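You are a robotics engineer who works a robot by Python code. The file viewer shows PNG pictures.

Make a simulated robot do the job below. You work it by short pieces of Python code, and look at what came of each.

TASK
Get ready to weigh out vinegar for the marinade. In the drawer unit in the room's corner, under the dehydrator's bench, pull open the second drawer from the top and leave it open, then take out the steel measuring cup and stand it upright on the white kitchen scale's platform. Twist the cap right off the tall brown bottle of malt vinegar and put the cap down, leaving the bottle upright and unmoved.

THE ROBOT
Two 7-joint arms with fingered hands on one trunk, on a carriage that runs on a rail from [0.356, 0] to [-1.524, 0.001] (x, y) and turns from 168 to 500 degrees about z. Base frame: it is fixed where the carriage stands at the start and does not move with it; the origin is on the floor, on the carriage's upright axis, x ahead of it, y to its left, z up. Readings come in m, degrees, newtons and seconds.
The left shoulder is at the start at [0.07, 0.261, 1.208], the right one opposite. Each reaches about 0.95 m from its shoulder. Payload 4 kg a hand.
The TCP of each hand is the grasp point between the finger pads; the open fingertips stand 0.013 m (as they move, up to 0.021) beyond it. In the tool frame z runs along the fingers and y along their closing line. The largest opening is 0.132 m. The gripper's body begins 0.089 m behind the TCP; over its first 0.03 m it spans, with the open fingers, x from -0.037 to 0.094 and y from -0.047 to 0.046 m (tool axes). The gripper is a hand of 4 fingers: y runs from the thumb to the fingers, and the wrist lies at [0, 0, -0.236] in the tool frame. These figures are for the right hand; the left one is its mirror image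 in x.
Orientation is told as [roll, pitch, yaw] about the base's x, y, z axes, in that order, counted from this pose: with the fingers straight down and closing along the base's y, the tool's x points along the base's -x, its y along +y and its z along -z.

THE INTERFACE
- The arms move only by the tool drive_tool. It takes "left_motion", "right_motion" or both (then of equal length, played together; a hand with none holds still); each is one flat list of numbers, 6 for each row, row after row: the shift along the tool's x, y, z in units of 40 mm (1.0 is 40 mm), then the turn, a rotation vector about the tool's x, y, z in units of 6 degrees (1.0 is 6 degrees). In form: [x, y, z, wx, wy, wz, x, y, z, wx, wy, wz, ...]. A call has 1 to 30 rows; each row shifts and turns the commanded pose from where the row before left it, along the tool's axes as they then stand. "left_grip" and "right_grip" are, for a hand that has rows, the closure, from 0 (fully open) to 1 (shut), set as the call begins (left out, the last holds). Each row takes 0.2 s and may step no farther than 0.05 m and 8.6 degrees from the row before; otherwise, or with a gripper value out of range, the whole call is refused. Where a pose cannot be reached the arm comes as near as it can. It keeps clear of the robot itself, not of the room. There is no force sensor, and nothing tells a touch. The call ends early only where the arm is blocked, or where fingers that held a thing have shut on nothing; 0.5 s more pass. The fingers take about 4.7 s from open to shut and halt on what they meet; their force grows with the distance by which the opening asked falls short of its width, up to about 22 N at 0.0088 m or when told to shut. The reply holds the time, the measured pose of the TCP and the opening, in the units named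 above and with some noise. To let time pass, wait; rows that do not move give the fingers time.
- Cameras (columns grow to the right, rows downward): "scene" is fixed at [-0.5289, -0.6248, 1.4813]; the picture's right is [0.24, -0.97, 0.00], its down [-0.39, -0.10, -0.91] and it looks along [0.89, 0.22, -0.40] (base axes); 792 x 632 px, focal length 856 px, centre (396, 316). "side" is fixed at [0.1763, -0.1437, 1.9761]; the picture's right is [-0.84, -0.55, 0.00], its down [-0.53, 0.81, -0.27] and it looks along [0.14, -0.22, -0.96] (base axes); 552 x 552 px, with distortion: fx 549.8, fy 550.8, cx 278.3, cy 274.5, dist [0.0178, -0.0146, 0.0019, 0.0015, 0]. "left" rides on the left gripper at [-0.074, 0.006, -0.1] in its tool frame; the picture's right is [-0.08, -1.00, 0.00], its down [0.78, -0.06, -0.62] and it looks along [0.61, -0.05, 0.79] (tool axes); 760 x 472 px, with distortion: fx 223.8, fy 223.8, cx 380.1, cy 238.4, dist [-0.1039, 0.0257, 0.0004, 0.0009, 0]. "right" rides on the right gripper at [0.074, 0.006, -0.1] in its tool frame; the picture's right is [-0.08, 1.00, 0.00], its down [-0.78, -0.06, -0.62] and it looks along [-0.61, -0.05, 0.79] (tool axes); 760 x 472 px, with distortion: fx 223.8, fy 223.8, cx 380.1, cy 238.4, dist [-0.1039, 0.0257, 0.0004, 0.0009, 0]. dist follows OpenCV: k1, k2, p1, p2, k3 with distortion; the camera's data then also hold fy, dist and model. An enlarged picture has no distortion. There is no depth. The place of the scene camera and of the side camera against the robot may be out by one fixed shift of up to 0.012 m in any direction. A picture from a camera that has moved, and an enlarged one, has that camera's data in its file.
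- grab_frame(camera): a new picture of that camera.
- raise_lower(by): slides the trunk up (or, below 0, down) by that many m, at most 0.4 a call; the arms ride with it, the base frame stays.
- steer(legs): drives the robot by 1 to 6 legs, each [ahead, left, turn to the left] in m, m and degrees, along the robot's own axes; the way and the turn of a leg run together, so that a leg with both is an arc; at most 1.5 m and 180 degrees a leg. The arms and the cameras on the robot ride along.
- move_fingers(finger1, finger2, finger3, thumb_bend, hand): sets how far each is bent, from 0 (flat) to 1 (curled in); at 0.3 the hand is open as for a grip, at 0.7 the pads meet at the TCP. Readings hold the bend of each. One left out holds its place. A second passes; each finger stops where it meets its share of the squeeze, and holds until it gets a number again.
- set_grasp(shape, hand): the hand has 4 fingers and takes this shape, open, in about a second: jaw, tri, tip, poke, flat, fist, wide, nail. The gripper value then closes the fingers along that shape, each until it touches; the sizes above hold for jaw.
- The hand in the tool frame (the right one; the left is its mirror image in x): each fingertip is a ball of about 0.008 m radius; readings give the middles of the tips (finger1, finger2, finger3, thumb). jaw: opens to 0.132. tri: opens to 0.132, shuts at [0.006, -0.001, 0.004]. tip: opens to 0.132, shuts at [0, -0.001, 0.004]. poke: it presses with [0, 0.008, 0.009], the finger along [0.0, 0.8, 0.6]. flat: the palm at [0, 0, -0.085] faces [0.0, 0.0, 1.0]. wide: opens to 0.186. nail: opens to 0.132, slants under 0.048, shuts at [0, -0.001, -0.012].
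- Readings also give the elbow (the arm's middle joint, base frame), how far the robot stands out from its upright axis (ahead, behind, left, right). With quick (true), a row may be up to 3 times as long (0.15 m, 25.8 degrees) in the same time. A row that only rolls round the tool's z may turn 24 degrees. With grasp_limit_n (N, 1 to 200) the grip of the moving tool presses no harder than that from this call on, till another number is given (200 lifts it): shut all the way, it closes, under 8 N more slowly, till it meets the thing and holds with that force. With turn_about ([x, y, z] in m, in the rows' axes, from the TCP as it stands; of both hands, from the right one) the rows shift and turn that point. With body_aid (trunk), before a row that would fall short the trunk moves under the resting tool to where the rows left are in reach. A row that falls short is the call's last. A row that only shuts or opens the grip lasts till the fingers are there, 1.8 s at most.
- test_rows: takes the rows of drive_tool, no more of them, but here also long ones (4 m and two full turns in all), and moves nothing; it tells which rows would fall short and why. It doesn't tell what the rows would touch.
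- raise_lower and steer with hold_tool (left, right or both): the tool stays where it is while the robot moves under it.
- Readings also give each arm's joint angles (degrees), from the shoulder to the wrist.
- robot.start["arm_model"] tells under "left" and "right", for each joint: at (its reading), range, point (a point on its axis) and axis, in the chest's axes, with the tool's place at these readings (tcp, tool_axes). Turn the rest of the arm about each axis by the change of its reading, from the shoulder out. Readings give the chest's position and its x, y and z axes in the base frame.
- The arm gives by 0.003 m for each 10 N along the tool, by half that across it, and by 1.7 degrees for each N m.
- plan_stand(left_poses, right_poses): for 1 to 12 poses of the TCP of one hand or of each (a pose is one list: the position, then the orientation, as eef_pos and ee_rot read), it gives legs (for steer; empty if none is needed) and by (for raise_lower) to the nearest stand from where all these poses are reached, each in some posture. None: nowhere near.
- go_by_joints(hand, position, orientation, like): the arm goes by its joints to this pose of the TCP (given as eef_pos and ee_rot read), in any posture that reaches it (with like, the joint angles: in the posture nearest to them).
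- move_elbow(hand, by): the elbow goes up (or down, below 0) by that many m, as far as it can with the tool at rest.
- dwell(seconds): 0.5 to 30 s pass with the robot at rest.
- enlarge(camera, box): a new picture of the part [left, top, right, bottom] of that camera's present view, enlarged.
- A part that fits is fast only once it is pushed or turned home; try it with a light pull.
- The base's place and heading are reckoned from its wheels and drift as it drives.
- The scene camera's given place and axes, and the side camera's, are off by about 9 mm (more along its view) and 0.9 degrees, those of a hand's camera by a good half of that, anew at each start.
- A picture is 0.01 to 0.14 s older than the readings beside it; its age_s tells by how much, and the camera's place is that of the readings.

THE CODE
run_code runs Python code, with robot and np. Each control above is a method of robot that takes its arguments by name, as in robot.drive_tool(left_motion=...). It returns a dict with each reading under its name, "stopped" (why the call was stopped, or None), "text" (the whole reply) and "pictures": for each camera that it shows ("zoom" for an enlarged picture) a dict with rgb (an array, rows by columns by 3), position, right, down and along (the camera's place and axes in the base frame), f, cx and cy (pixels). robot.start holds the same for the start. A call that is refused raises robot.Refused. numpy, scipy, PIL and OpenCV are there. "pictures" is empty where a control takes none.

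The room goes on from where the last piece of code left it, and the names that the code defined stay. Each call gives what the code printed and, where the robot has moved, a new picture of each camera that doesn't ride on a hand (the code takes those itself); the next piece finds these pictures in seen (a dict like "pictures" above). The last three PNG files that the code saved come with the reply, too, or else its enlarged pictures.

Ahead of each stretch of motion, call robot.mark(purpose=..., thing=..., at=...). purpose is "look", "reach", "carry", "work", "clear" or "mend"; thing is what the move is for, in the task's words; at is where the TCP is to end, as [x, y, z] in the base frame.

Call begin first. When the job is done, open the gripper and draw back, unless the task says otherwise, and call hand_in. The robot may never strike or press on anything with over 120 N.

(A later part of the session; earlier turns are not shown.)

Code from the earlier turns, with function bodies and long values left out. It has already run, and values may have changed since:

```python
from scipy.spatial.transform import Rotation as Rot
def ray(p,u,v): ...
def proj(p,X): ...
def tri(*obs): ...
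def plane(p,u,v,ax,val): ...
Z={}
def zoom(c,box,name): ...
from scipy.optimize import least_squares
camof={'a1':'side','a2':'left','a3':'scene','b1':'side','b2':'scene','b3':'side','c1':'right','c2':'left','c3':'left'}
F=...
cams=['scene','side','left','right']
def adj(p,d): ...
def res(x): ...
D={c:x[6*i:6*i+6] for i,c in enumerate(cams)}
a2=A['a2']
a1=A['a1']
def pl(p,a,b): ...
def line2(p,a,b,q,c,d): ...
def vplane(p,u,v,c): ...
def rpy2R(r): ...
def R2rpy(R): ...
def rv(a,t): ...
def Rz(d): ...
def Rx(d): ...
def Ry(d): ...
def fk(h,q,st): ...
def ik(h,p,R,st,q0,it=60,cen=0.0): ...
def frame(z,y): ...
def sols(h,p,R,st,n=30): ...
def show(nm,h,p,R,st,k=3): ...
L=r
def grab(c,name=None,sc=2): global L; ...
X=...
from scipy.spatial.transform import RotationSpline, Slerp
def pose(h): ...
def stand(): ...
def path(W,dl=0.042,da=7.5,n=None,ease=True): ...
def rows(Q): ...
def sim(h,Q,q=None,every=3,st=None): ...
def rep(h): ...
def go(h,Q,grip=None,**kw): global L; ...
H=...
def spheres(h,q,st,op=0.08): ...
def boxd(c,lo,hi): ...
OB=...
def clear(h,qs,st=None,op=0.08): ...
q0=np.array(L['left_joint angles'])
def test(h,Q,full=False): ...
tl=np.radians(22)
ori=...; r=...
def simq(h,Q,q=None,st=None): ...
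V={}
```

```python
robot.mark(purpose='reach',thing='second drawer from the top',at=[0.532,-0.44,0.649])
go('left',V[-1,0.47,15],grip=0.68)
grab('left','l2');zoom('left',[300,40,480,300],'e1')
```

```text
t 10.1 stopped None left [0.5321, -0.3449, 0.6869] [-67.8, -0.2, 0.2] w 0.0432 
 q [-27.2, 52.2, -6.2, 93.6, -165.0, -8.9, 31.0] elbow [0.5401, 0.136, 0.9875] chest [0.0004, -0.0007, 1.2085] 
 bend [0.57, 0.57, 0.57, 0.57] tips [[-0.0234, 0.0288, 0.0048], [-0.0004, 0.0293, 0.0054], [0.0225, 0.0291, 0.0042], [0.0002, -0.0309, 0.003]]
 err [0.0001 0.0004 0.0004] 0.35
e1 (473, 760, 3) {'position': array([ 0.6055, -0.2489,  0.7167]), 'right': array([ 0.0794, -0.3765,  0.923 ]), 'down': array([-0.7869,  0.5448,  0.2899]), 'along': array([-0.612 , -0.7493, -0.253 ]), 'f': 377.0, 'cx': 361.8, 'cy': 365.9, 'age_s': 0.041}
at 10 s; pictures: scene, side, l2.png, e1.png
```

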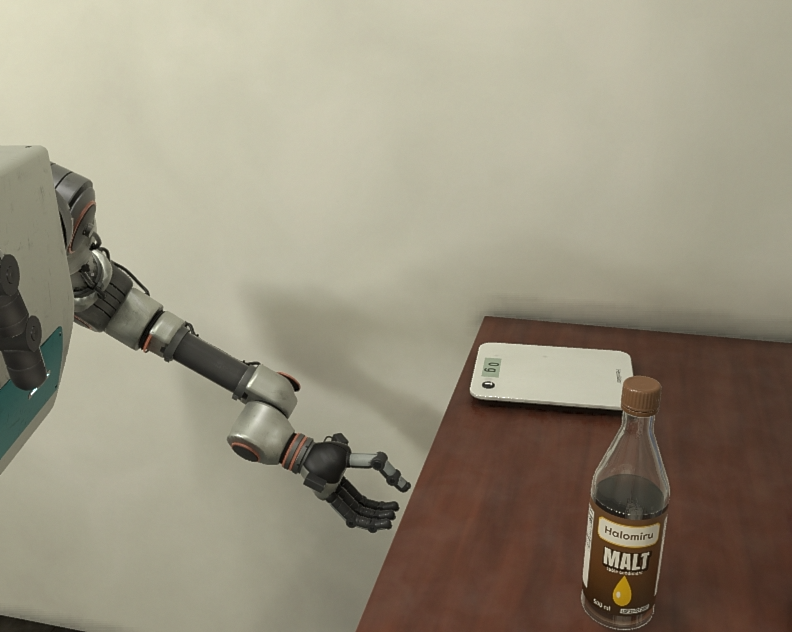

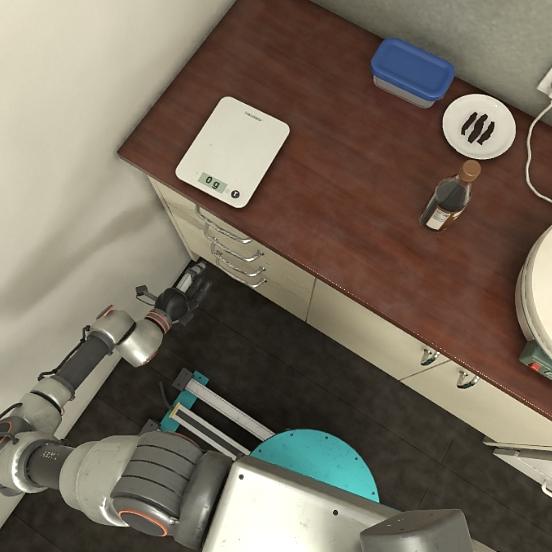

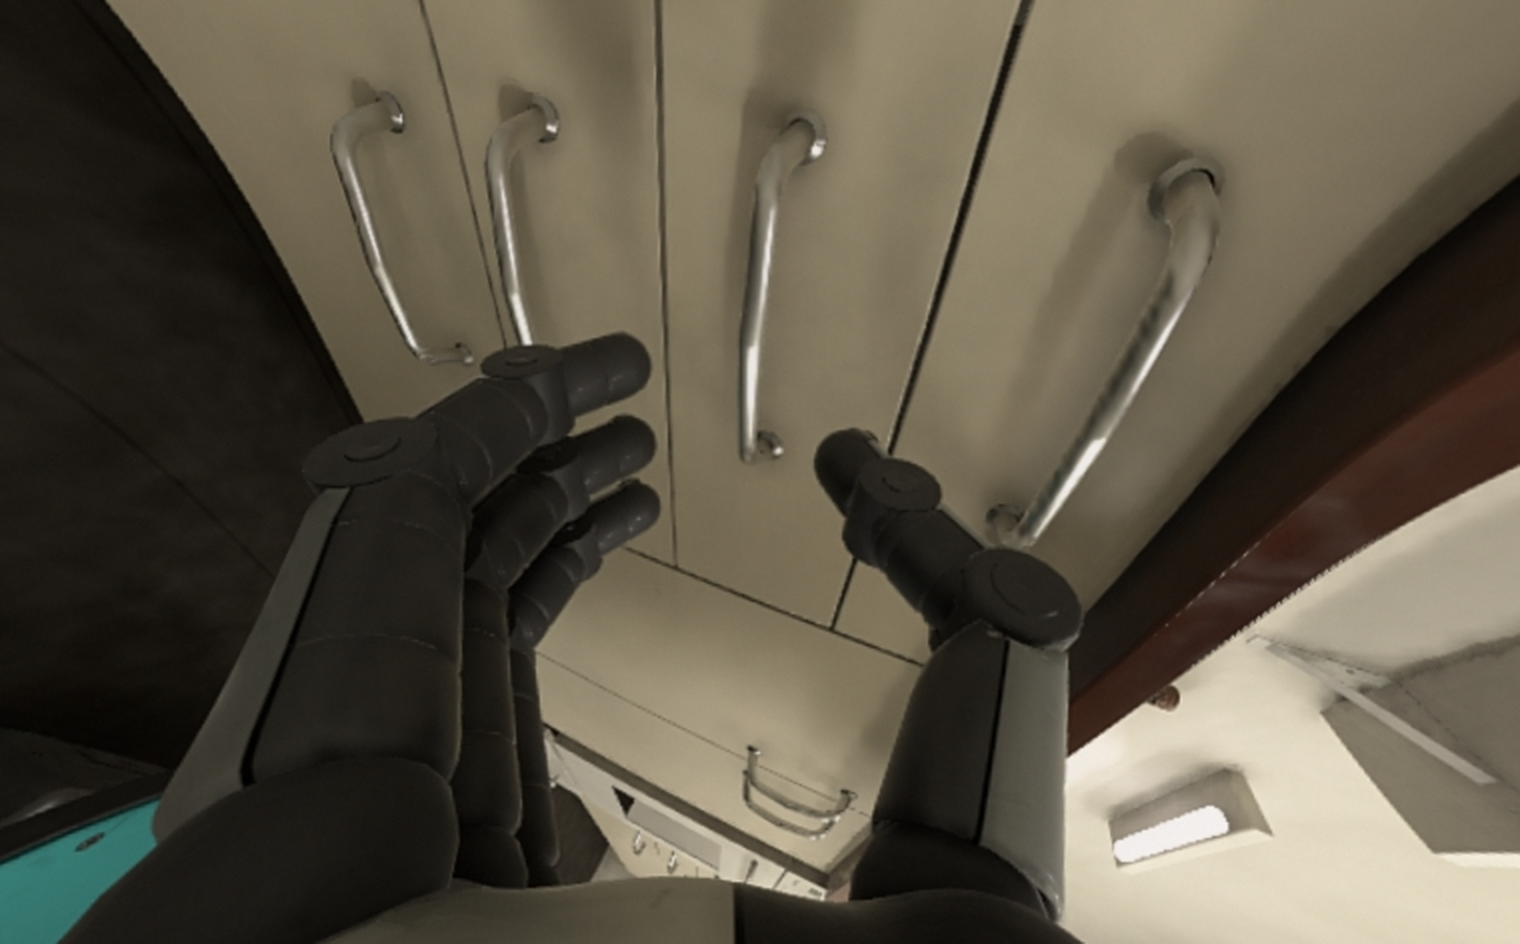

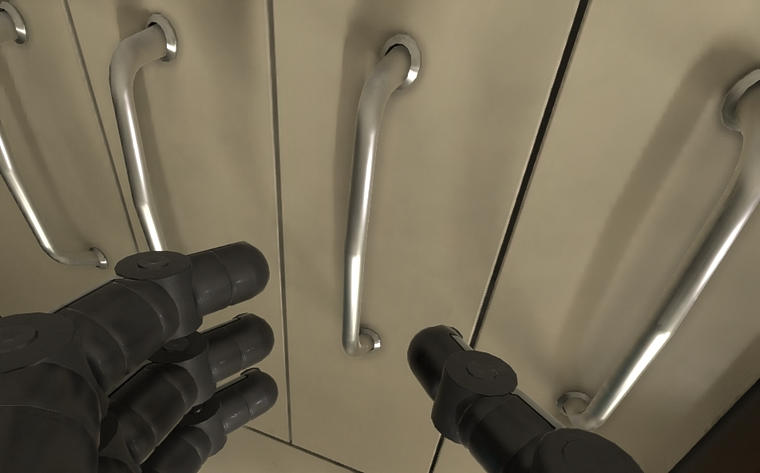

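```python
e=adj(Z['e1'],D['left'])
print(proj(e,[[0.6126,-0.475,0.65],[0.451,-0.475,0.6457],[0.532,-0.438,0.649],[0.613,-0.475,0.505],[0.45,-0.475,0.792]]))
for nm,uv in dict(h2p=(401,61),h2m=(367,340),h3p=(161,38),h1m=(574,405),h4m=(98,258)).items():print(nm,plane(e,*uv,1,-0.475))
for y in(-0.438,-0.433,-0.428):print(y,plane(e,355,252,1,y),plane(e,367,125,1,y),plane(e,351,325,1,y))
print(tri((e,401,61),(a2,401,125)),tri((e,367,340),(a2,300,362)),tri((e,355,252),(a2,299,252)))
print(line2(e,(367,125),(355,252),a2,(337,170),(299,252)),line2(e,(367,125),(355,252),a1,(195,268),(258,312)))
print('dia',np.linalg.norm(plane(e,346,252,1,-0.435)-plane(e,364,252,1,-0.435)))
l2=adj(Z['l2'],D['left'])
for uv in [(1255,640),(1490,778),(1322,712),(1435,855),(1519,635),(1390,678)]:print(uv,ray(l2,uv[0]/2,uv[1]/2)[1],plane(l2,uv[0]/2,uv[1]/2,1,-0.99))
zoom('left',[540,260,760,472],'e2')
```

```text
[[417.0193  52.4905]
 [373.7421 334.6541]
 [370.4297 242.9997]
 [173.3562  29.8819]
 [584.6236 398.0252]]
h2p [ 0.6089 -0.475   0.6426]
h2m [ 0.4446 -0.475   0.6409]
h3p [ 0.6089 -0.475   0.4948]
h1m [ 0.4423 -0.475   0.7887]
h4m [ 0.4462 -0.475   0.3697]
-0.438 [ 0.5252 -0.438   0.6406] [ 0.5846 -0.438   0.6418] [ 0.4783 -0.438   0.6415]
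-0.433 [ 0.5273 -0.433   0.6425] [ 0.5851 -0.433   0.6438] [ 0.4816 -0.433   0.6435]
-0.428 [ 0.5293 -0.428   0.6445] [ 0.5856 -0.428   0.6457] [ 0.485  -0.428   0.6454]
(array([ 0.6115, -0.4793,  0.6417]), [0.0025, 0.0025]) (array([ 0.4487, -0.4742,  0.6428]), [0.0031, 0.0031]) (array([ 0.5283, -0.4344,  0.6427]), [0.0016, 0.0016])
[array([ 0.5842, -0.4424,  0.6401]), array([ 0.5261, -0.4357,  0.6415])] [array([ 0.5845, -0.4388,  0.6415]), array([ 0.5263, -0.4353,  0.6416])]
dia 0.010673331251301132
(1255, 640) [-0.5085 -0.6067  0.611 ] [-0.0163 -0.99    1.4595]
(1490, 778) [-0.4879 -0.4794  0.7295] [-0.1491 -0.99    1.8402]
(1322, 712) [-0.5283 -0.5279  0.665 ] [-0.1366 -0.99    1.6465]
(1435, 855) [-0.5682 -0.4139  0.7112] [-0.4118 -0.99    1.9858]
(1519, 635) [-0.3638 -0.5857  0.7243] [ 0.1443 -0.99    1.6294]
(1390, 678) [-0.4583 -0.5573  0.6923] [-0.0045 -0.99    1.6334]
e2 (473, 760, 3) {'position': array([ 0.6055, -0.2489,  0.7167]), 'right': array([ 0.0794, -0.3765,  0.923 ]), 'down': array([-0.7869,  0.5448,  0.2899]), 'along': array([-0.612 , -0.7493, -0.253 ]), 'f': 445.5, 'cx': -189.5, 'cy': -45.3, 'age_s': 0.041}
at 10 s; pictures: e2.png
```

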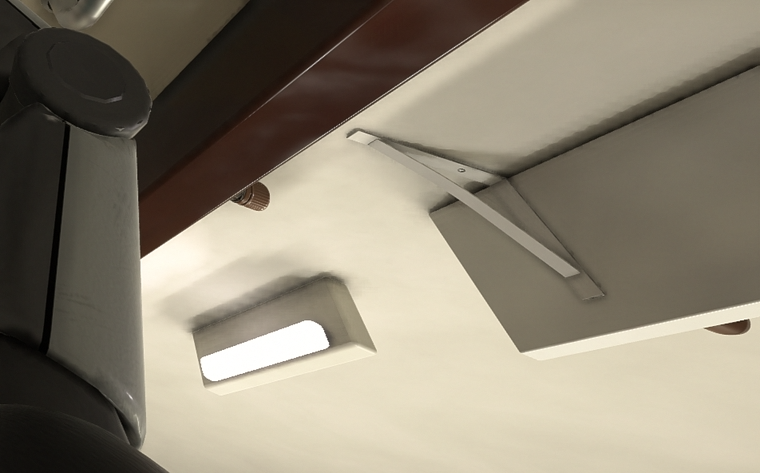

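```python
Rd=frame([0,-np.cos(tl),-np.sin(tl)],[0,0,-1])
H=np.array([0.528,-0.4355,0.642]);G=H+0.005*Rd[:,2]
Q=path([pose('left'),(G,Rd)],dl=0.03)
r=test('left',Q+[(G+[0,0.12,0],Rd),(G+[0,0.24,0],Rd),(G+[0,0.36,0],Rd)])
if 'every row' in r['text']:
    robot.mark(purpose='reach',thing='second drawer from the top',at=G.tolist())
    go('left',Q)
    L=robot.drive_tool(left_motion=[0]*6,left_grip=1.0);rep('left')
    grab('left','l3')
```

```text
every row is in reach
t 11.5 stopped None left [0.5278, -0.4411, 0.6407] [-68.0, 0.1, -0.3] w 0.0432 
 q [1.5, 50.0, -34.9, 72.4, -145.5, -15.0, 15.9] elbow [0.5436, 0.0233, 0.9567] chest [0.0003, -0.0006, 1.208] 
 bend [0.57, 0.57, 0.57, 0.57] tips [[-0.0234, 0.0288, 0.0048], [-0.0004, 0.0293, 0.0054], [0.0225, 0.0291, 0.0042], [0.0002, -0.0309, 0.003]]
 err [-0.0002 -0.001   0.0006] 0.32
t 14.4 stopped None left [0.5275, -0.4457, 0.6436] [-68.1, 0.0, -0.3] w 0.0062 
 q [1.8, 50.1, -34.8, 72.6, -145.5, -14.6, 16.0] elbow [0.5453, 0.0208, 0.9564] chest [-0.0001, -0.0008, 1.2081] 
 bend [0.74, 0.73, 0.74, 0.67] tips [[-0.0228, -0.001, 0.0021], [0.0004, 0.0029, 0.0026], [0.0236, -0.0009, 0.0013], [0.0001, -0.011, 0.0011]]
at 14 s; pictures: scene, side, l3.png
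```

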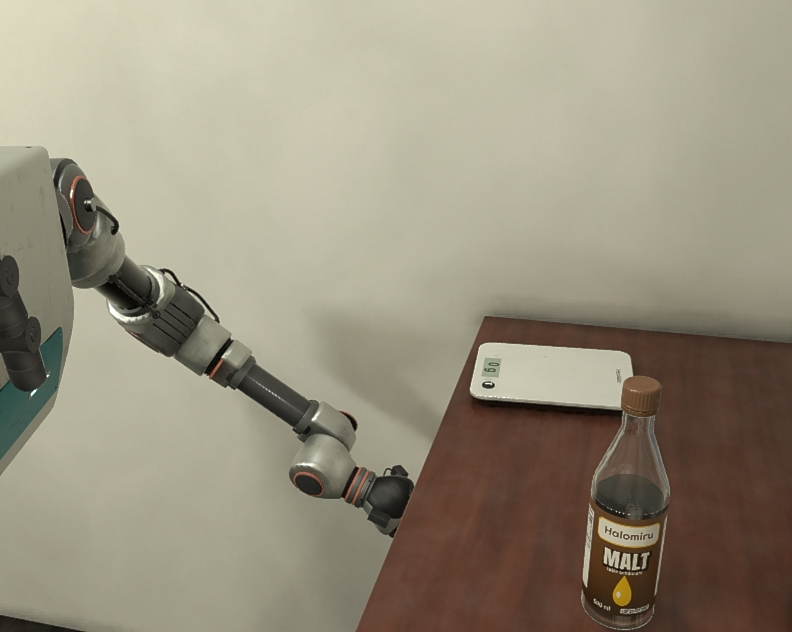

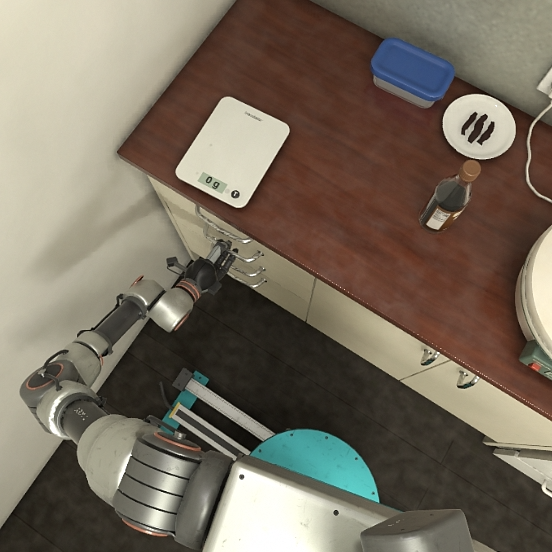

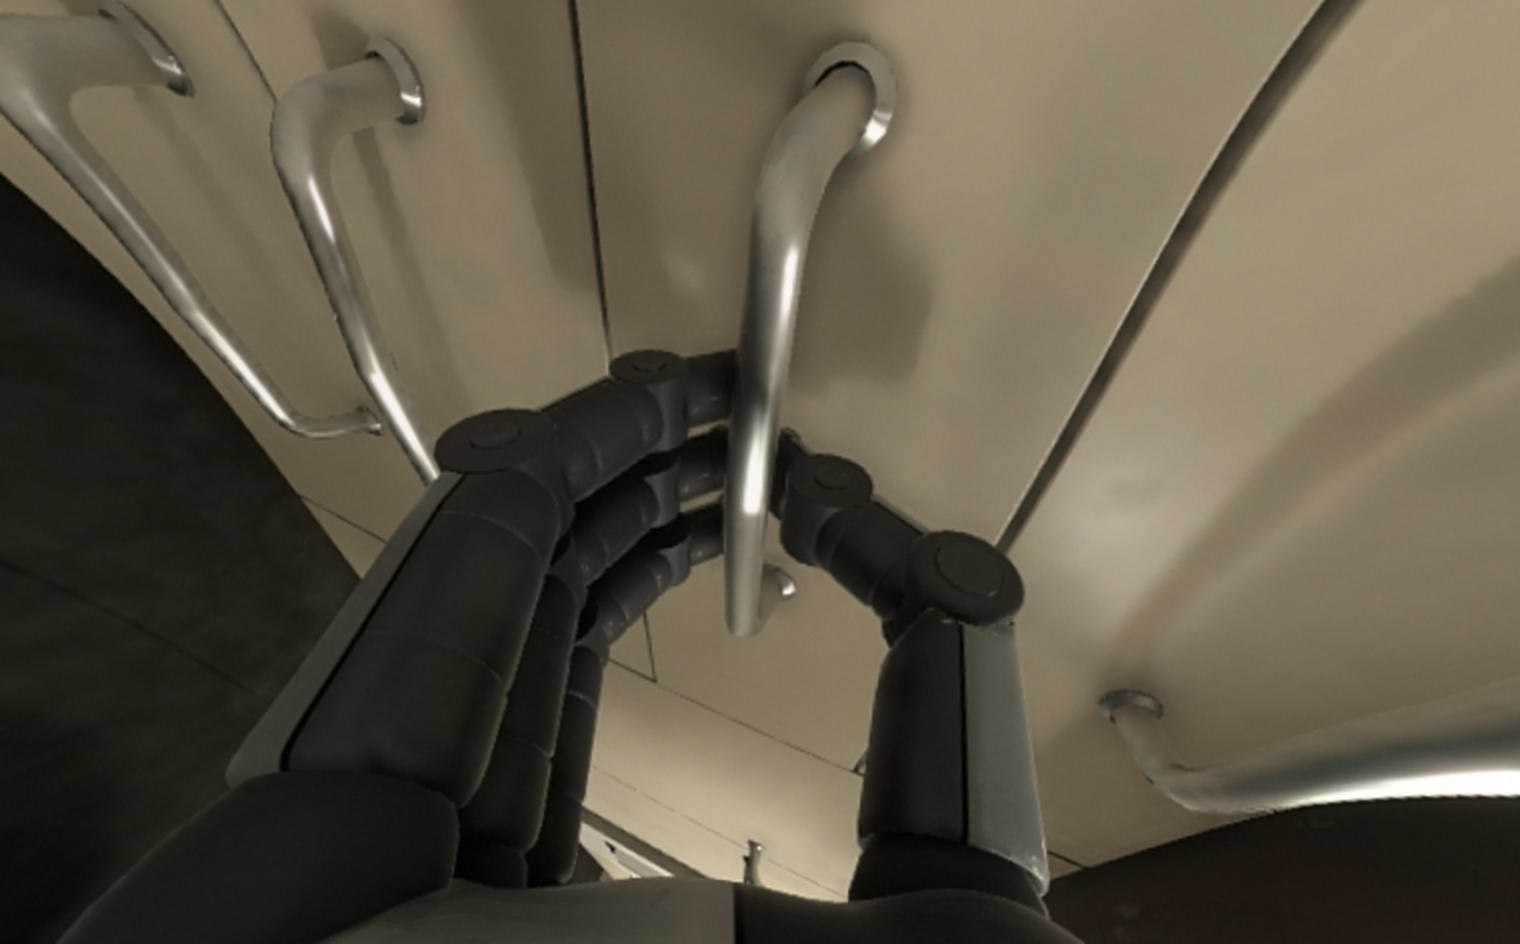

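```python
def line(p,R,d,n,R2=None):
    t=np.linspace(0,1,n+1);w=np.minimum(1,np.minimum(np.arange(n)+1,n-np.arange(n))/3.);u=np.concatenate([[0],np.cumsum(w)/w.sum()])
    sl=Slerp([0,1],Rot.from_matrix([R,R if R2 is None else R2]))
    return [(np.array(p)+np.array(d)*a,sl(min(a,1)).as_matrix()) for a in u]
p,R=pose('left')
robot.mark(purpose='work',thing='second drawer from the top',at=(p+[0,0.26,0]).tolist())
go('left',line(p,Rd,[0.001,0.26,0],15))
grab('left','l4');zoom('side',[80,160,320,400],'f1')
```

```text
t 17.8 stopped None left [0.5282, -0.1815, 0.6409] [-67.9, -0.1, -0.3] w 0.0003 
 q [-38.2, 60.7, -25.1, 80.7, -130.9, -42.5, 3.2] elbow [0.5597, 0.1587, 1.0389] chest [-0.0003, 0.0, 1.2062] 
 bend [0.77, 0.71, 0.77, 0.69] tips [[-0.0229, -0.0072, 0.0], [0.0, 0.0035, 0.0045], [0.0223, -0.0065, 0.0], [0.0005, -0.008, 0.0016]]
 err [-0.0003  0.0042 -0.0027] 0.33
f1 (552, 552, 3) {'position': array([ 0.1763, -0.1437,  1.9761]), 'right': array([-0.8384, -0.545 ,  0.    ]), 'down': array([-0.5255,  0.8084, -0.2651]), 'along': array([ 0.1445, -0.2223, -0.9642]), 'f': 1264.5, 'cx': 455.9, 'cy': 263.7, 'age_s': 0.062}
at 18 s; pictures: scene, side, l4.png, f1.png
```

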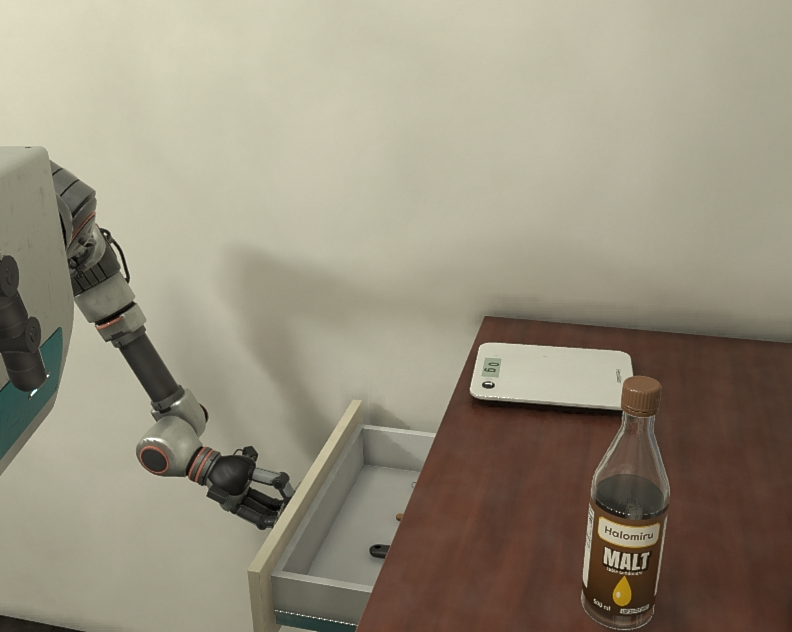

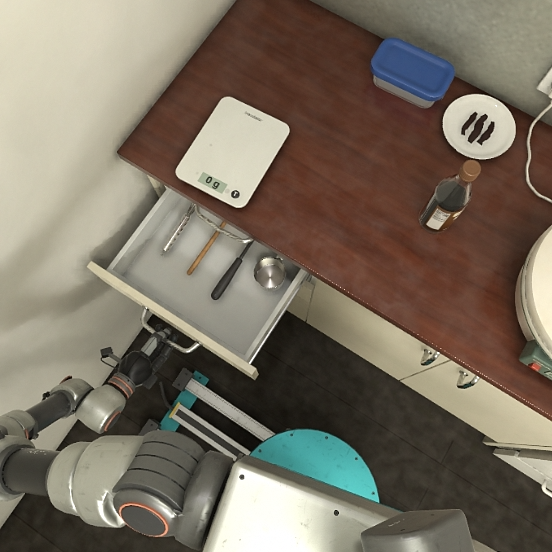

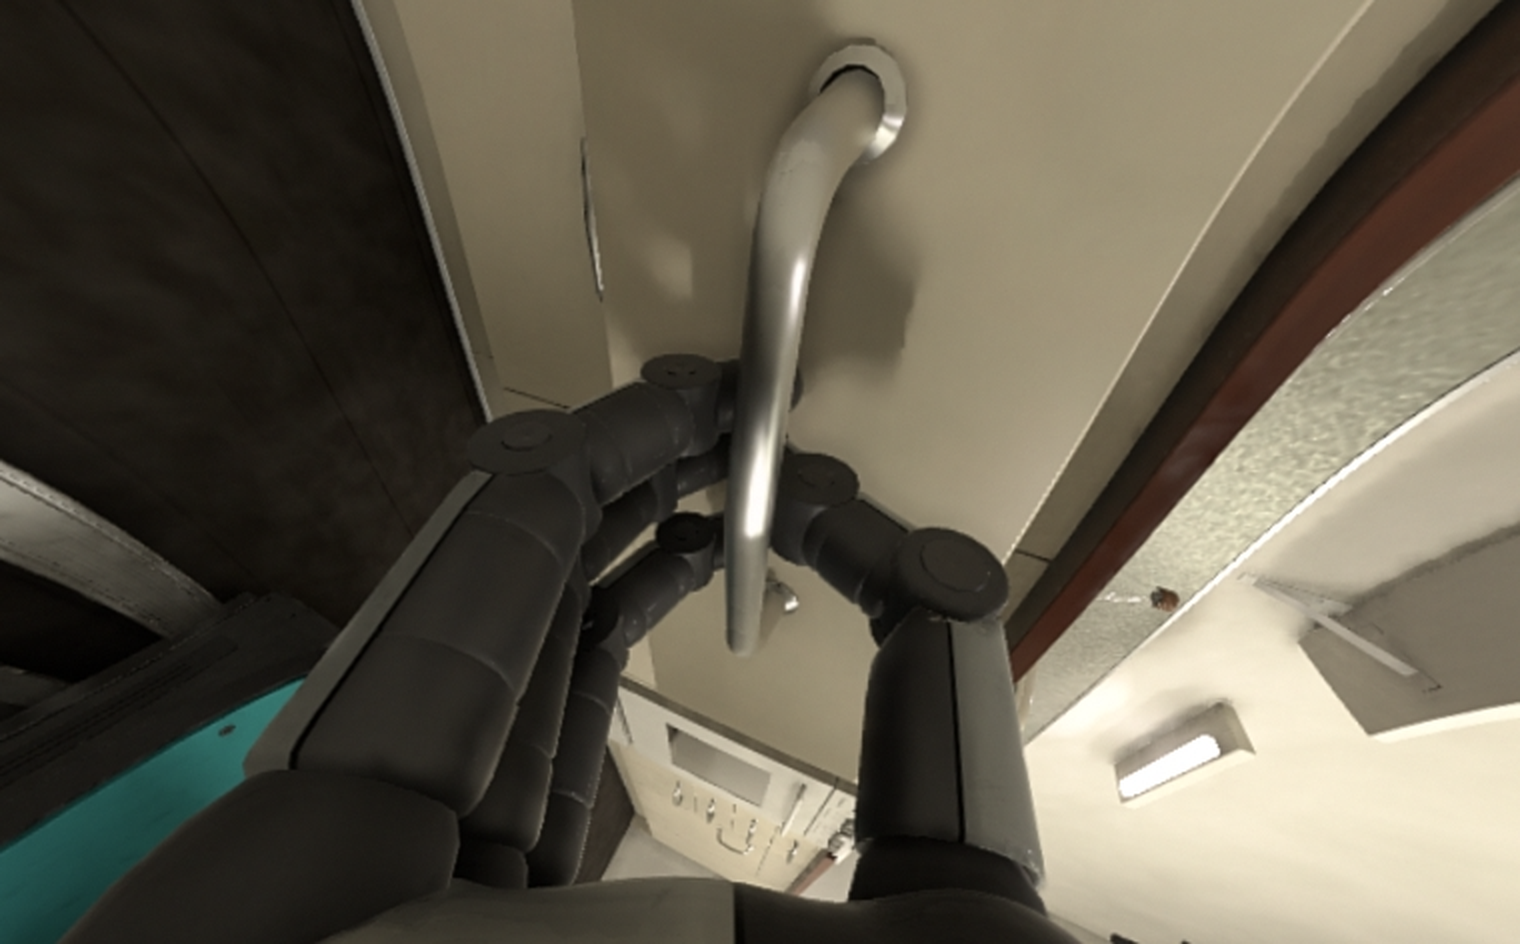

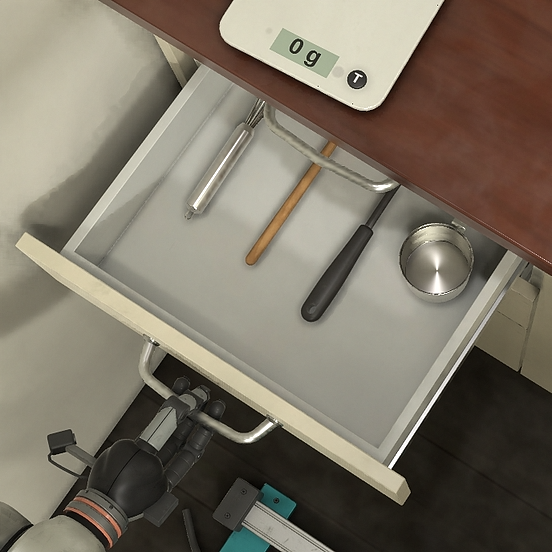

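```python
zoom('side',[235,235,325,325],'f2');zoom('scene',[230,500,400,632],'f3')
f2=adj(Z['f2'],D['side']);f1=adj(Z['f1'],D['side'])
print(plane(f1,436,259,2,0.65),plane(f1,405,481,2,0.718),plane(f1,24,234,2,0.718))
```

```text
f2 (552, 552, 3) {'position': array([ 0.1763, -0.1437,  1.9761]), 'right': array([-0.8384, -0.545 ,  0.    ]), 'down': array([-0.5255,  0.8084, -0.2651]), 'along': array([ 0.1445, -0.2223, -0.9642]), 'f': 3371.7, 'cx': 265.7, 'cy': 242.3, 'age_s': 0.062}
f3 (632, 792, 3) {'position': array([-0.5289, -0.6248,  1.4813]), 'right': array([ 0.2441, -0.9698,  0.    ]), 'down': array([-0.3926, -0.0988, -0.9144]), 'along': array([ 0.8867,  0.2232, -0.4049]), 'f': 3987.8, 'cx': 773.4, 'cy': -840.2, 'age_s': 0.094}
[ 0.4026 -0.4423  0.65  ] [ 0.2936 -0.2191  0.718 ] [ 0.7689 -0.2198  0.718 ]
at 18 s; pictures: f2.png, f3.png
```

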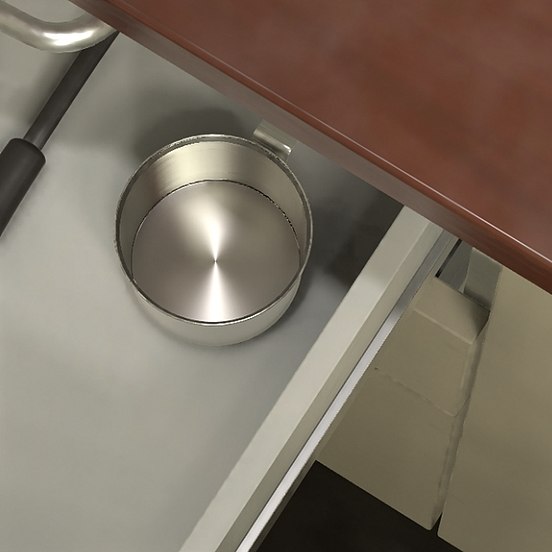

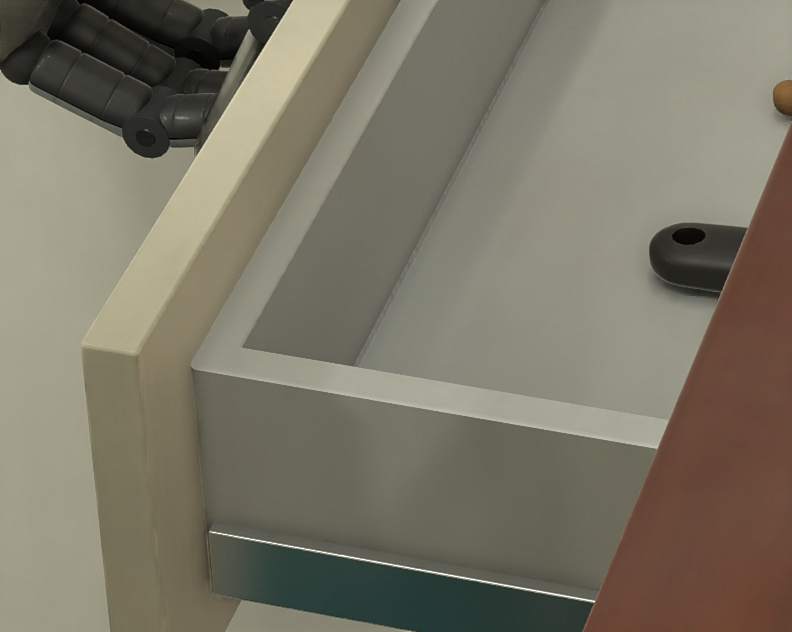

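```python
C={'left':(G+[0.001,0.26,0],Rd)}
robot.mark(purpose='work',thing='second drawer from the top',at=(G+[0,0.365,0]).tolist())
for d in (0.045,0.03,0.03):
    y0=L['left_eef_pos'][1]
    Q=line(*C['left'],[0,d,0],4 if d>0.04 else 3);go('left',Q);C['left']=Q[-1]
    if L['stopped'] or L['left_eef_pos'][1]-y0<d-0.004 or L['left_gripper_width']>0.006 or L['left_fingertips'][0][2]>0.006:break
grab('left','l5');zoom('side',[60,180,320,440],'f4')
```

```text
t 18.9 stopped None left [0.5309, -0.1373, 0.6423] [-68.0, -0.1, -0.3] w 0.0003 
 q [-43.1, 61.2, -25.3, 79.1, -130.6, -48.5, 3.2] elbow [0.5574, 0.1699, 1.0479] chest [-0.0002, 0.0, 1.2062] 
 bend [0.77, 0.71, 0.77, 0.69] tips [[-0.0229, -0.0072, 0.0], [0.0, 0.0035, 0.0045], [0.0229, -0.0076, -0.0007], [0.0002, -0.0074, 0.0012]]
 err [ 0.0019 -0.0022  0.0022] 0.32
t 19.8 stopped None left [0.5297, -0.1078, 0.6401] [-68.0, -0.1, -0.3] w 0.0003 
 q [-45.8, 61.2, -25.6, 77.5, -130.8, -52.5, 3.5] elbow [0.5553, 0.1819, 1.0539] chest [-0.0002, -0.0001, 1.2062] 
 bend [0.77, 0.71, 0.77, 0.69] tips [[-0.0225, -0.0083, -0.0002], [0.0, 0.0035, 0.0045], [0.0229, -0.0076, -0.0007], [0.0002, -0.0074, 0.0012]]
 err [ 0.0007 -0.0027 -0.    ] 0.32
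t 20.7 stopped None left [0.5287, -0.0774, 0.6419] [-67.9, 0.0, -0.3] w 0.0003 
 q [-49.0, 60.3, -24.5, 75.7, -132.5, -55.8, 4.6] elbow [0.5501, 0.1895, 1.0564] chest [-0.0003, -0.0001, 1.2067] 
 bend [0.77, 0.71, 0.77, 0.69] tips [[-0.0225, -0.0083, -0.0002], [0.0, 0.0035, 0.0045], [0.0229, -0.0076, -0.0007], [0.0002, -0.0074, 0.0012]]
 err [-0.0003 -0.0023  0.0018] 0.32
f4 (552, 552, 3) {'position': array([ 0.1763, -0.1437,  1.9761]), 'right': array([-0.8384, -0.545 ,  0.    ]), 'down': array([-0.5255,  0.8084, -0.2651]), 'along': array([ 0.1445, -0.2223, -0.9642]), 'f': 1167.8, 'cx': 463.5, 'cy': 201.3, 'age_s': 0.088}
at 21 s; pictures: scene, side, l5.png, f4.png
```

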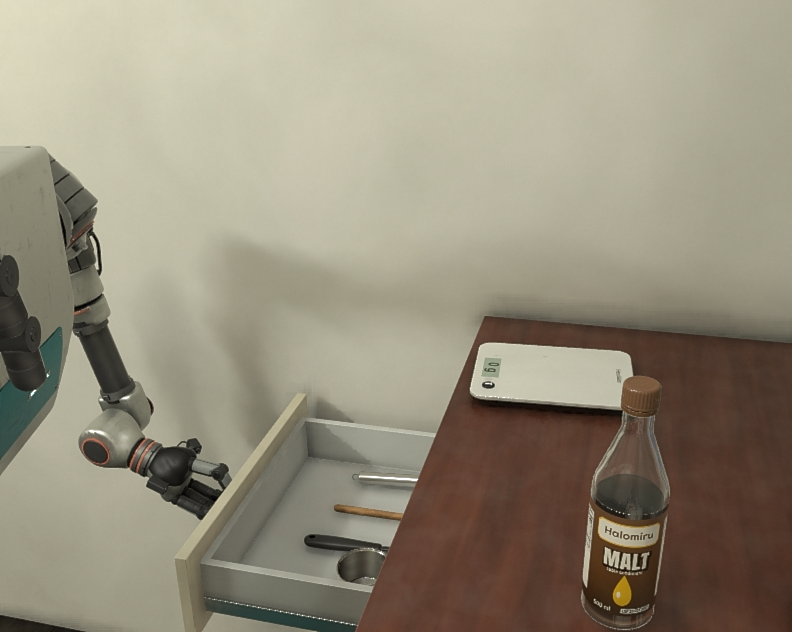

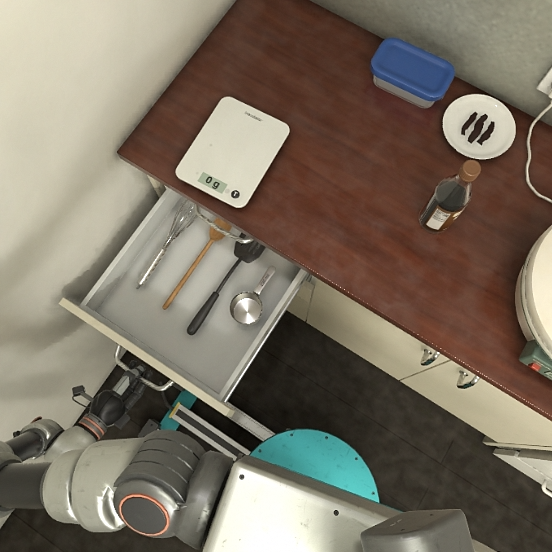

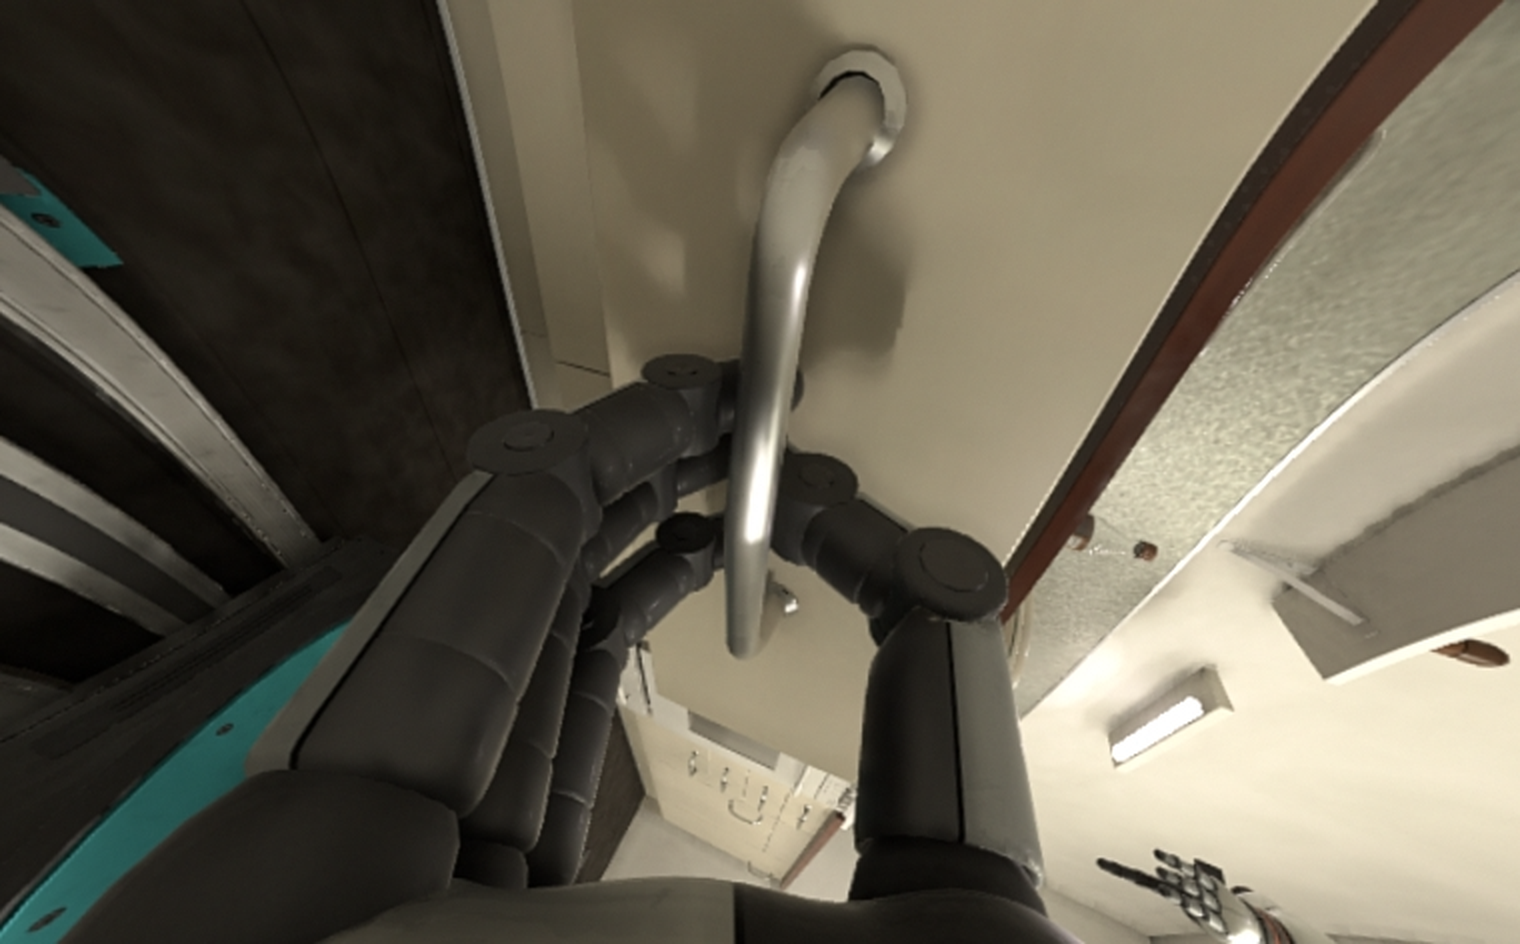

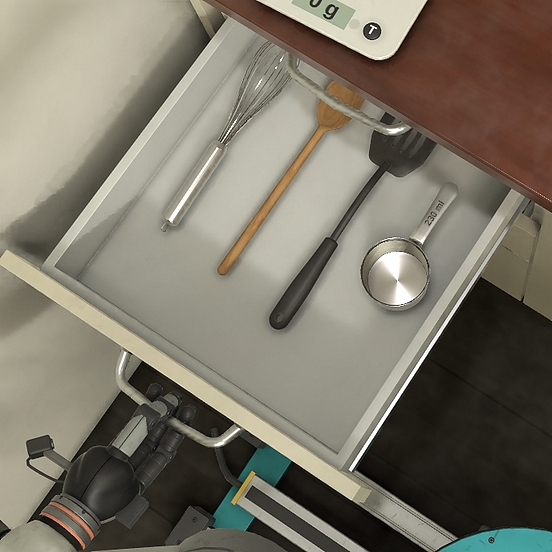

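```python
zoom('side',[200,255,290,345],'g1');zoom('scene',[295,522,405,610],'g2');zoom('scene',[170,390,470,630],'g3')
```

```text
g1 (552, 552, 3) {'position': array([ 0.1763, -0.1437,  1.9761]), 'right': array([-0.8384, -0.545 ,  0.    ]), 'down': array([-0.5255,  0.8084, -0.2651]), 'along': array([ 0.1445, -0.2223, -0.9642]), 'f': 3371.7, 'cx': 480.3, 'cy': 120.1, 'age_s': 0.088}
g2 (632, 792, 3) {'position': array([-0.5289, -0.6248,  1.4813]), 'right': array([ 0.2441, -0.9698,  0.    ]), 'down': array([-0.3926, -0.0988, -0.9144]), 'along': array([ 0.8867,  0.2232, -0.4049]), 'f': 6147.3, 'cx': 726.4, 'cy': -1479.5, 'age_s': 0.054}
g3 (632, 792, 3) {'position': array([-0.5289, -0.6248,  1.4813]), 'right': array([ 0.2441, -0.9698,  0.    ]), 'down': array([-0.3926, -0.0988, -0.9144]), 'along': array([ 0.8867,  0.2232, -0.4049]), 'f': 2254.0, 'cx': 596.1, 'cy': -194.9, 'age_s': 0.054}
at 21 s; pictures: g1.png, g2.png, g3.png
```

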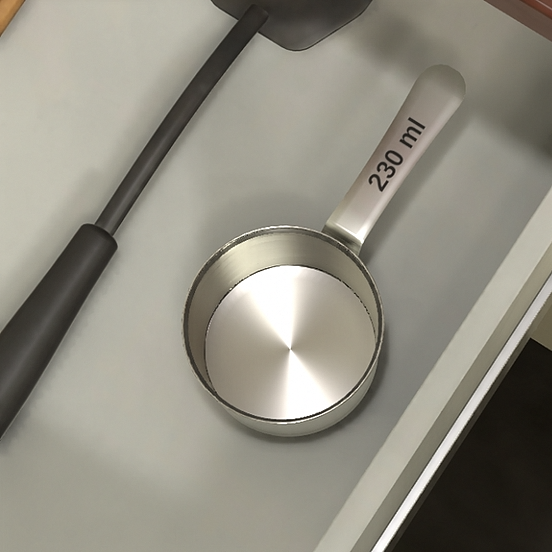

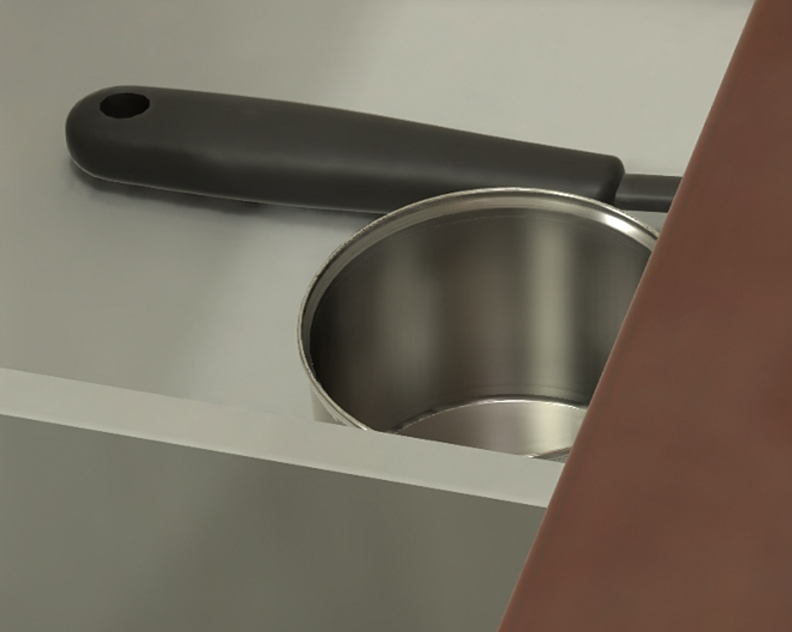

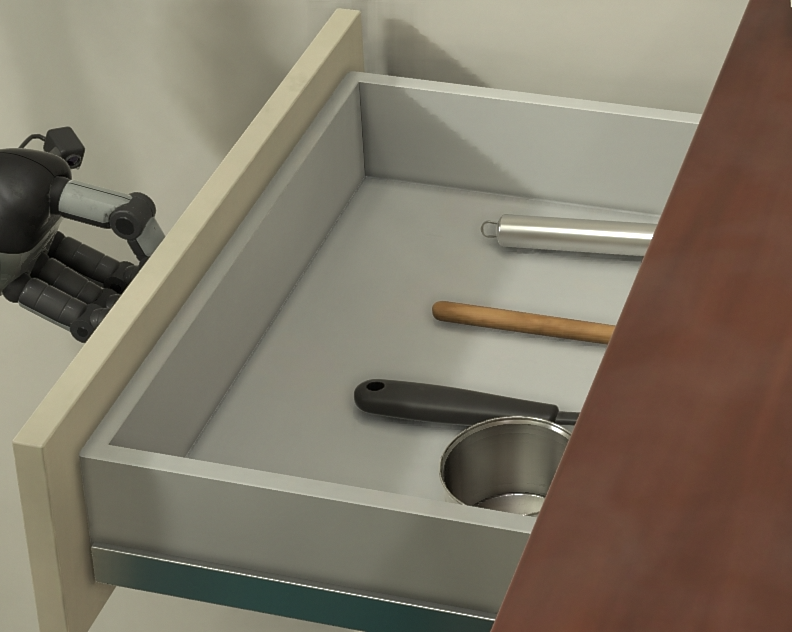

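```python
camof.update({'e1':'left','e2':'left','l2':'left','l4':'left','l5':'left','f4':'side','g1':'side','g2':'scene','g3':'scene','r1':'right','f2':'side'})
pre_turn={'a2','c1','c2','c3'}
F['h2p']=[('a2',401,125),('e1',401,61)];F['h2m']=[('a2',300,362),('e1',367,340)]
F['h3p']=[('a1',215,271),('a2',307,150),('e1',161,38)];F['h1m']=[('a2',395,382),('e1',574,405)]
F['h4m']=[('a1',412,433),('a2',190,341),('c1',485,55),('e1',98,258)]
F['cap']=[('b1',262,208),('b2',706,386)]
F['inner_px']=[('g3',359,82),('f4',53,266)];F['inner_mx']=[('g3',109,444),('f4',334,459)]
F['front_px']=[('g3',337,9),('f4',0,258)];F['floor_px']=[('g3',365,177),('f4',77,277)]
F['loop']=[('g3',490,229),('f4',166,227)]
F['T']=[('a1',297,96),('a2',600,295),('b2',126,390),('c1',446,252),('r1',664.8,214.8)]
def cam(n,D,B):
    c=camof[n];q=adj(Z[n],D[c])
    if n in pre_turn or c in('scene','side'):
        R=rv([0,0,1],B[2]);q['position']=R@q['position']+[B[0],B[1],0]
        for k in('right','down','along'):q[k]=R@q[k]
    return q
def bundle():
    global D,B,X
    names=list(F)
    def res(x):
        D={c:x[6*i:6*i+6] for i,c in enumerate(cams)};B=x[24:27];X=x[27:].reshape(-1,3);r=list(B/[0.003,0.003,0.012])
        for c in cams:
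            sp,sr=(0.007,0.009) if c in('scene','side') else (0.003,0.005)
            r+=list(D[c][:3]/sp)+list(D[c][3:]/sr)
        cc={n:cam(n,D,B) for n in set(o[0] for k in names for o in F[k])}
        for k,Xk in zip(names,X):
            for n,u,v in F[k]:
                sg=np.hypot(1.2,0.0008*Z[n]['f']/np.linalg.norm(Xk-cc[n]['position']) if camof[n] in('left','right') else 0)
                r+=list((proj(cc[n],Xk)[0]-[u,v])/sg)
        return np.array(r)
    x0=np.concatenate([np.zeros(27)]+[tri(*[(Z[n],u,v) for n,u,v in F[k]])[0] for k in names])
    sol=least_squares(res,x0,x_scale=0.01,loss='soft_l1',f_scale=2);x=sol.x
    D={c:x[6*i:6*i+6] for i,c in enumerate(cams)};B=x[24:27];X=dict(zip(names,x[27:].reshape(-1,3)))
    print(sol.cost,D,B)
    for k in names:print(k,X[k].round(4),[np.round(np.linalg.norm(proj(cam(n,D,B),X[k])[0]-[u,v]),1).item() for n,u,v in F[k]])
bundle()
def K(n):return cam(n,D,B)
def circ(obs,x0):
    def r(x):
        o=[]
        for n,pts in obs:
            for u,v in pts:
                oo,d=ray(K(n),u,v);o.append(np.linalg.norm((oo+d*(x[2]-oo[2])/d[2])[:2]-x[:2])-x[3])
        return np.array(o)*1000
    s_=least_squares(r,x0,x_scale=0.01);return s_.x.round(4),np.abs(s_.fun).max().round(2)
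rim=[('g1',[(182,325),(283,226),(384,325),(283,424),(212,254),(354,395),(212,394)]),('g2',[(297,330),(510,187),(400,209),(330,260),(620,210),(659,236),(320,395)])]
print('rim',circ(rim,[0.4,-0.34,0.65,0.04]))
print('floor',circ([('g1',[(205,350),(290,264),(375,340),(230,290)]),('g2',[(515,396),(400,424),(450,404),(585,405)])],[0.4,-0.34,0.6,0.04]))
```

```text
25.274916748186733 {'scene': array([-0.0018, -0.0021, -0.0013, -0.001 , -0.0041,  0.0076]), 'side': array([ 0.0035,  0.0012,  0.0003,  0.0043, -0.006 ,  0.0099]), 'left': array([ 0.0004, -0.0018,  0.0025, -0.0033, -0.0015, -0.003 ]), 'right': array([-0.0003,  0.0039,  0.0018,  0.0022, -0.0094,  0.0038])} [-0.0044  0.0031  0.0013]
T [ 0.5048 -0.4835  0.9173] [0.1, 1.3, 0.7, 1.3, 0.7]
d_far_px [ 0.5922 -0.4897  0.9156] [2.5, 0.4, 1.8, 1.5]
d_far_mx [ 0.531  -0.4943  0.9164] [0.7, 0.1, 0.5, 0.8]
d_near_mx [ 0.529  -0.4702  0.9162] [1.8, 0.7, 1.8, 0.2]
d_near_px [ 0.59   -0.4659  0.9156] [0.5, 0.5, 0.4, 0.6]
spot [ 0.6139 -0.5509  0.9153] [0.3, 0.5, 0.2]
corner [ 0.7867 -0.435   0.8942] [1.0, 1.2, 1.8]
cap [ 0.1293 -0.6622  1.1395] [0.5, 0.2]
h4m [ 0.4485 -0.4751  0.3712] [0.6, 1.1, 1.4, 0.7]
h4p [ 0.6115 -0.4731  0.3744] [0.3, 0.3]
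h3m [ 0.4472 -0.4738  0.4984] [0.6, 0.9]
h3p [ 0.6111 -0.4736  0.4992] [0.6, 0.7, 0.8]
hex [ 0.5732 -0.6571  0.9162] [0.2, 0.3, 0.2]
h2p [ 0.6105 -0.4748  0.6443] [0.1, 0.1]
h2m [ 0.4482 -0.4733  0.6427] [0.2, 0.4]
h1m [ 0.4465 -0.4737  0.7885] [0.6, 0.9]
inner_px [ 0.7258 -0.1254  0.6805] [0.2, 0.4]
inner_mx [ 0.3365 -0.1229  0.6825] [1.0, 3.1]
front_px [ 0.7646 -0.098   0.7136] [1.4, 3.1]
floor_px [ 0.7241 -0.1271  0.6048] [0.9, 1.8]
loop [ 0.6677 -0.2354  0.6164] [0.1, 0.2]
rim (array([ 0.3968, -0.3315,  0.6603,  0.0404]), np.float64(0.97))
floor (array([ 0.3975, -0.3318,  0.6105,  0.0354]), np.float64(0.47))
at 21 s; pictures: none, as the robot has not moved
```

```python
grab('left','l6');zoom('side',[50,270,250,470],'g4');zoom('side',[60,180,320,440],'f5')
camof.update({'l6':'left','g4':'side','f5':'side','l3':'left','f1':'side'})
print(plane(K('f2'),214,229,2,0.66),plane(K('g1'),283,325,2,0.66),plane(K('f4'),395,272,2,0.66))
for n,uv in(('l3',(850,98)),('l4',(858,104)),('l5',(860,107))):print(n,plane(K(n),uv[0]/2,uv[1]/2,2,0.6435))
```

```text
g4 (552, 552, 3) {'position': array([ 0.1763, -0.1437,  1.9761]), 'right': array([-0.8384, -0.545 ,  0.    ]), 'down': array([-0.5255,  0.8084, -0.2651]), 'along': array([ 0.1445, -0.2223, -0.9642]), 'f': 1518.7, 'cx': 630.1, 'cy': 13.8, 'age_s': 0.088}
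f5 (552, 552, 3) {'position': array([ 0.1763, -0.1437,  1.9761]), 'right': array([-0.8384, -0.545 ,  0.    ]), 'down': array([-0.5255,  0.8084, -0.2651]), 'along': array([ 0.1445, -0.2223, -0.9642]), 'f': 1167.8, 'cx': 463.5, 'cy': 201.3, 'age_s': 0.088}
[ 0.397  -0.4385  0.66  ] [ 0.3969 -0.3314  0.66  ] [ 0.3972 -0.3316  0.66  ]
l3 [ 0.6111 -0.484   0.6435]
l4 [ 0.6115 -0.211   0.6435]
l5 [ 0.6135 -0.1125  0.6435]
at 21 s; pictures: l6.png, g4.png, f5.png
```

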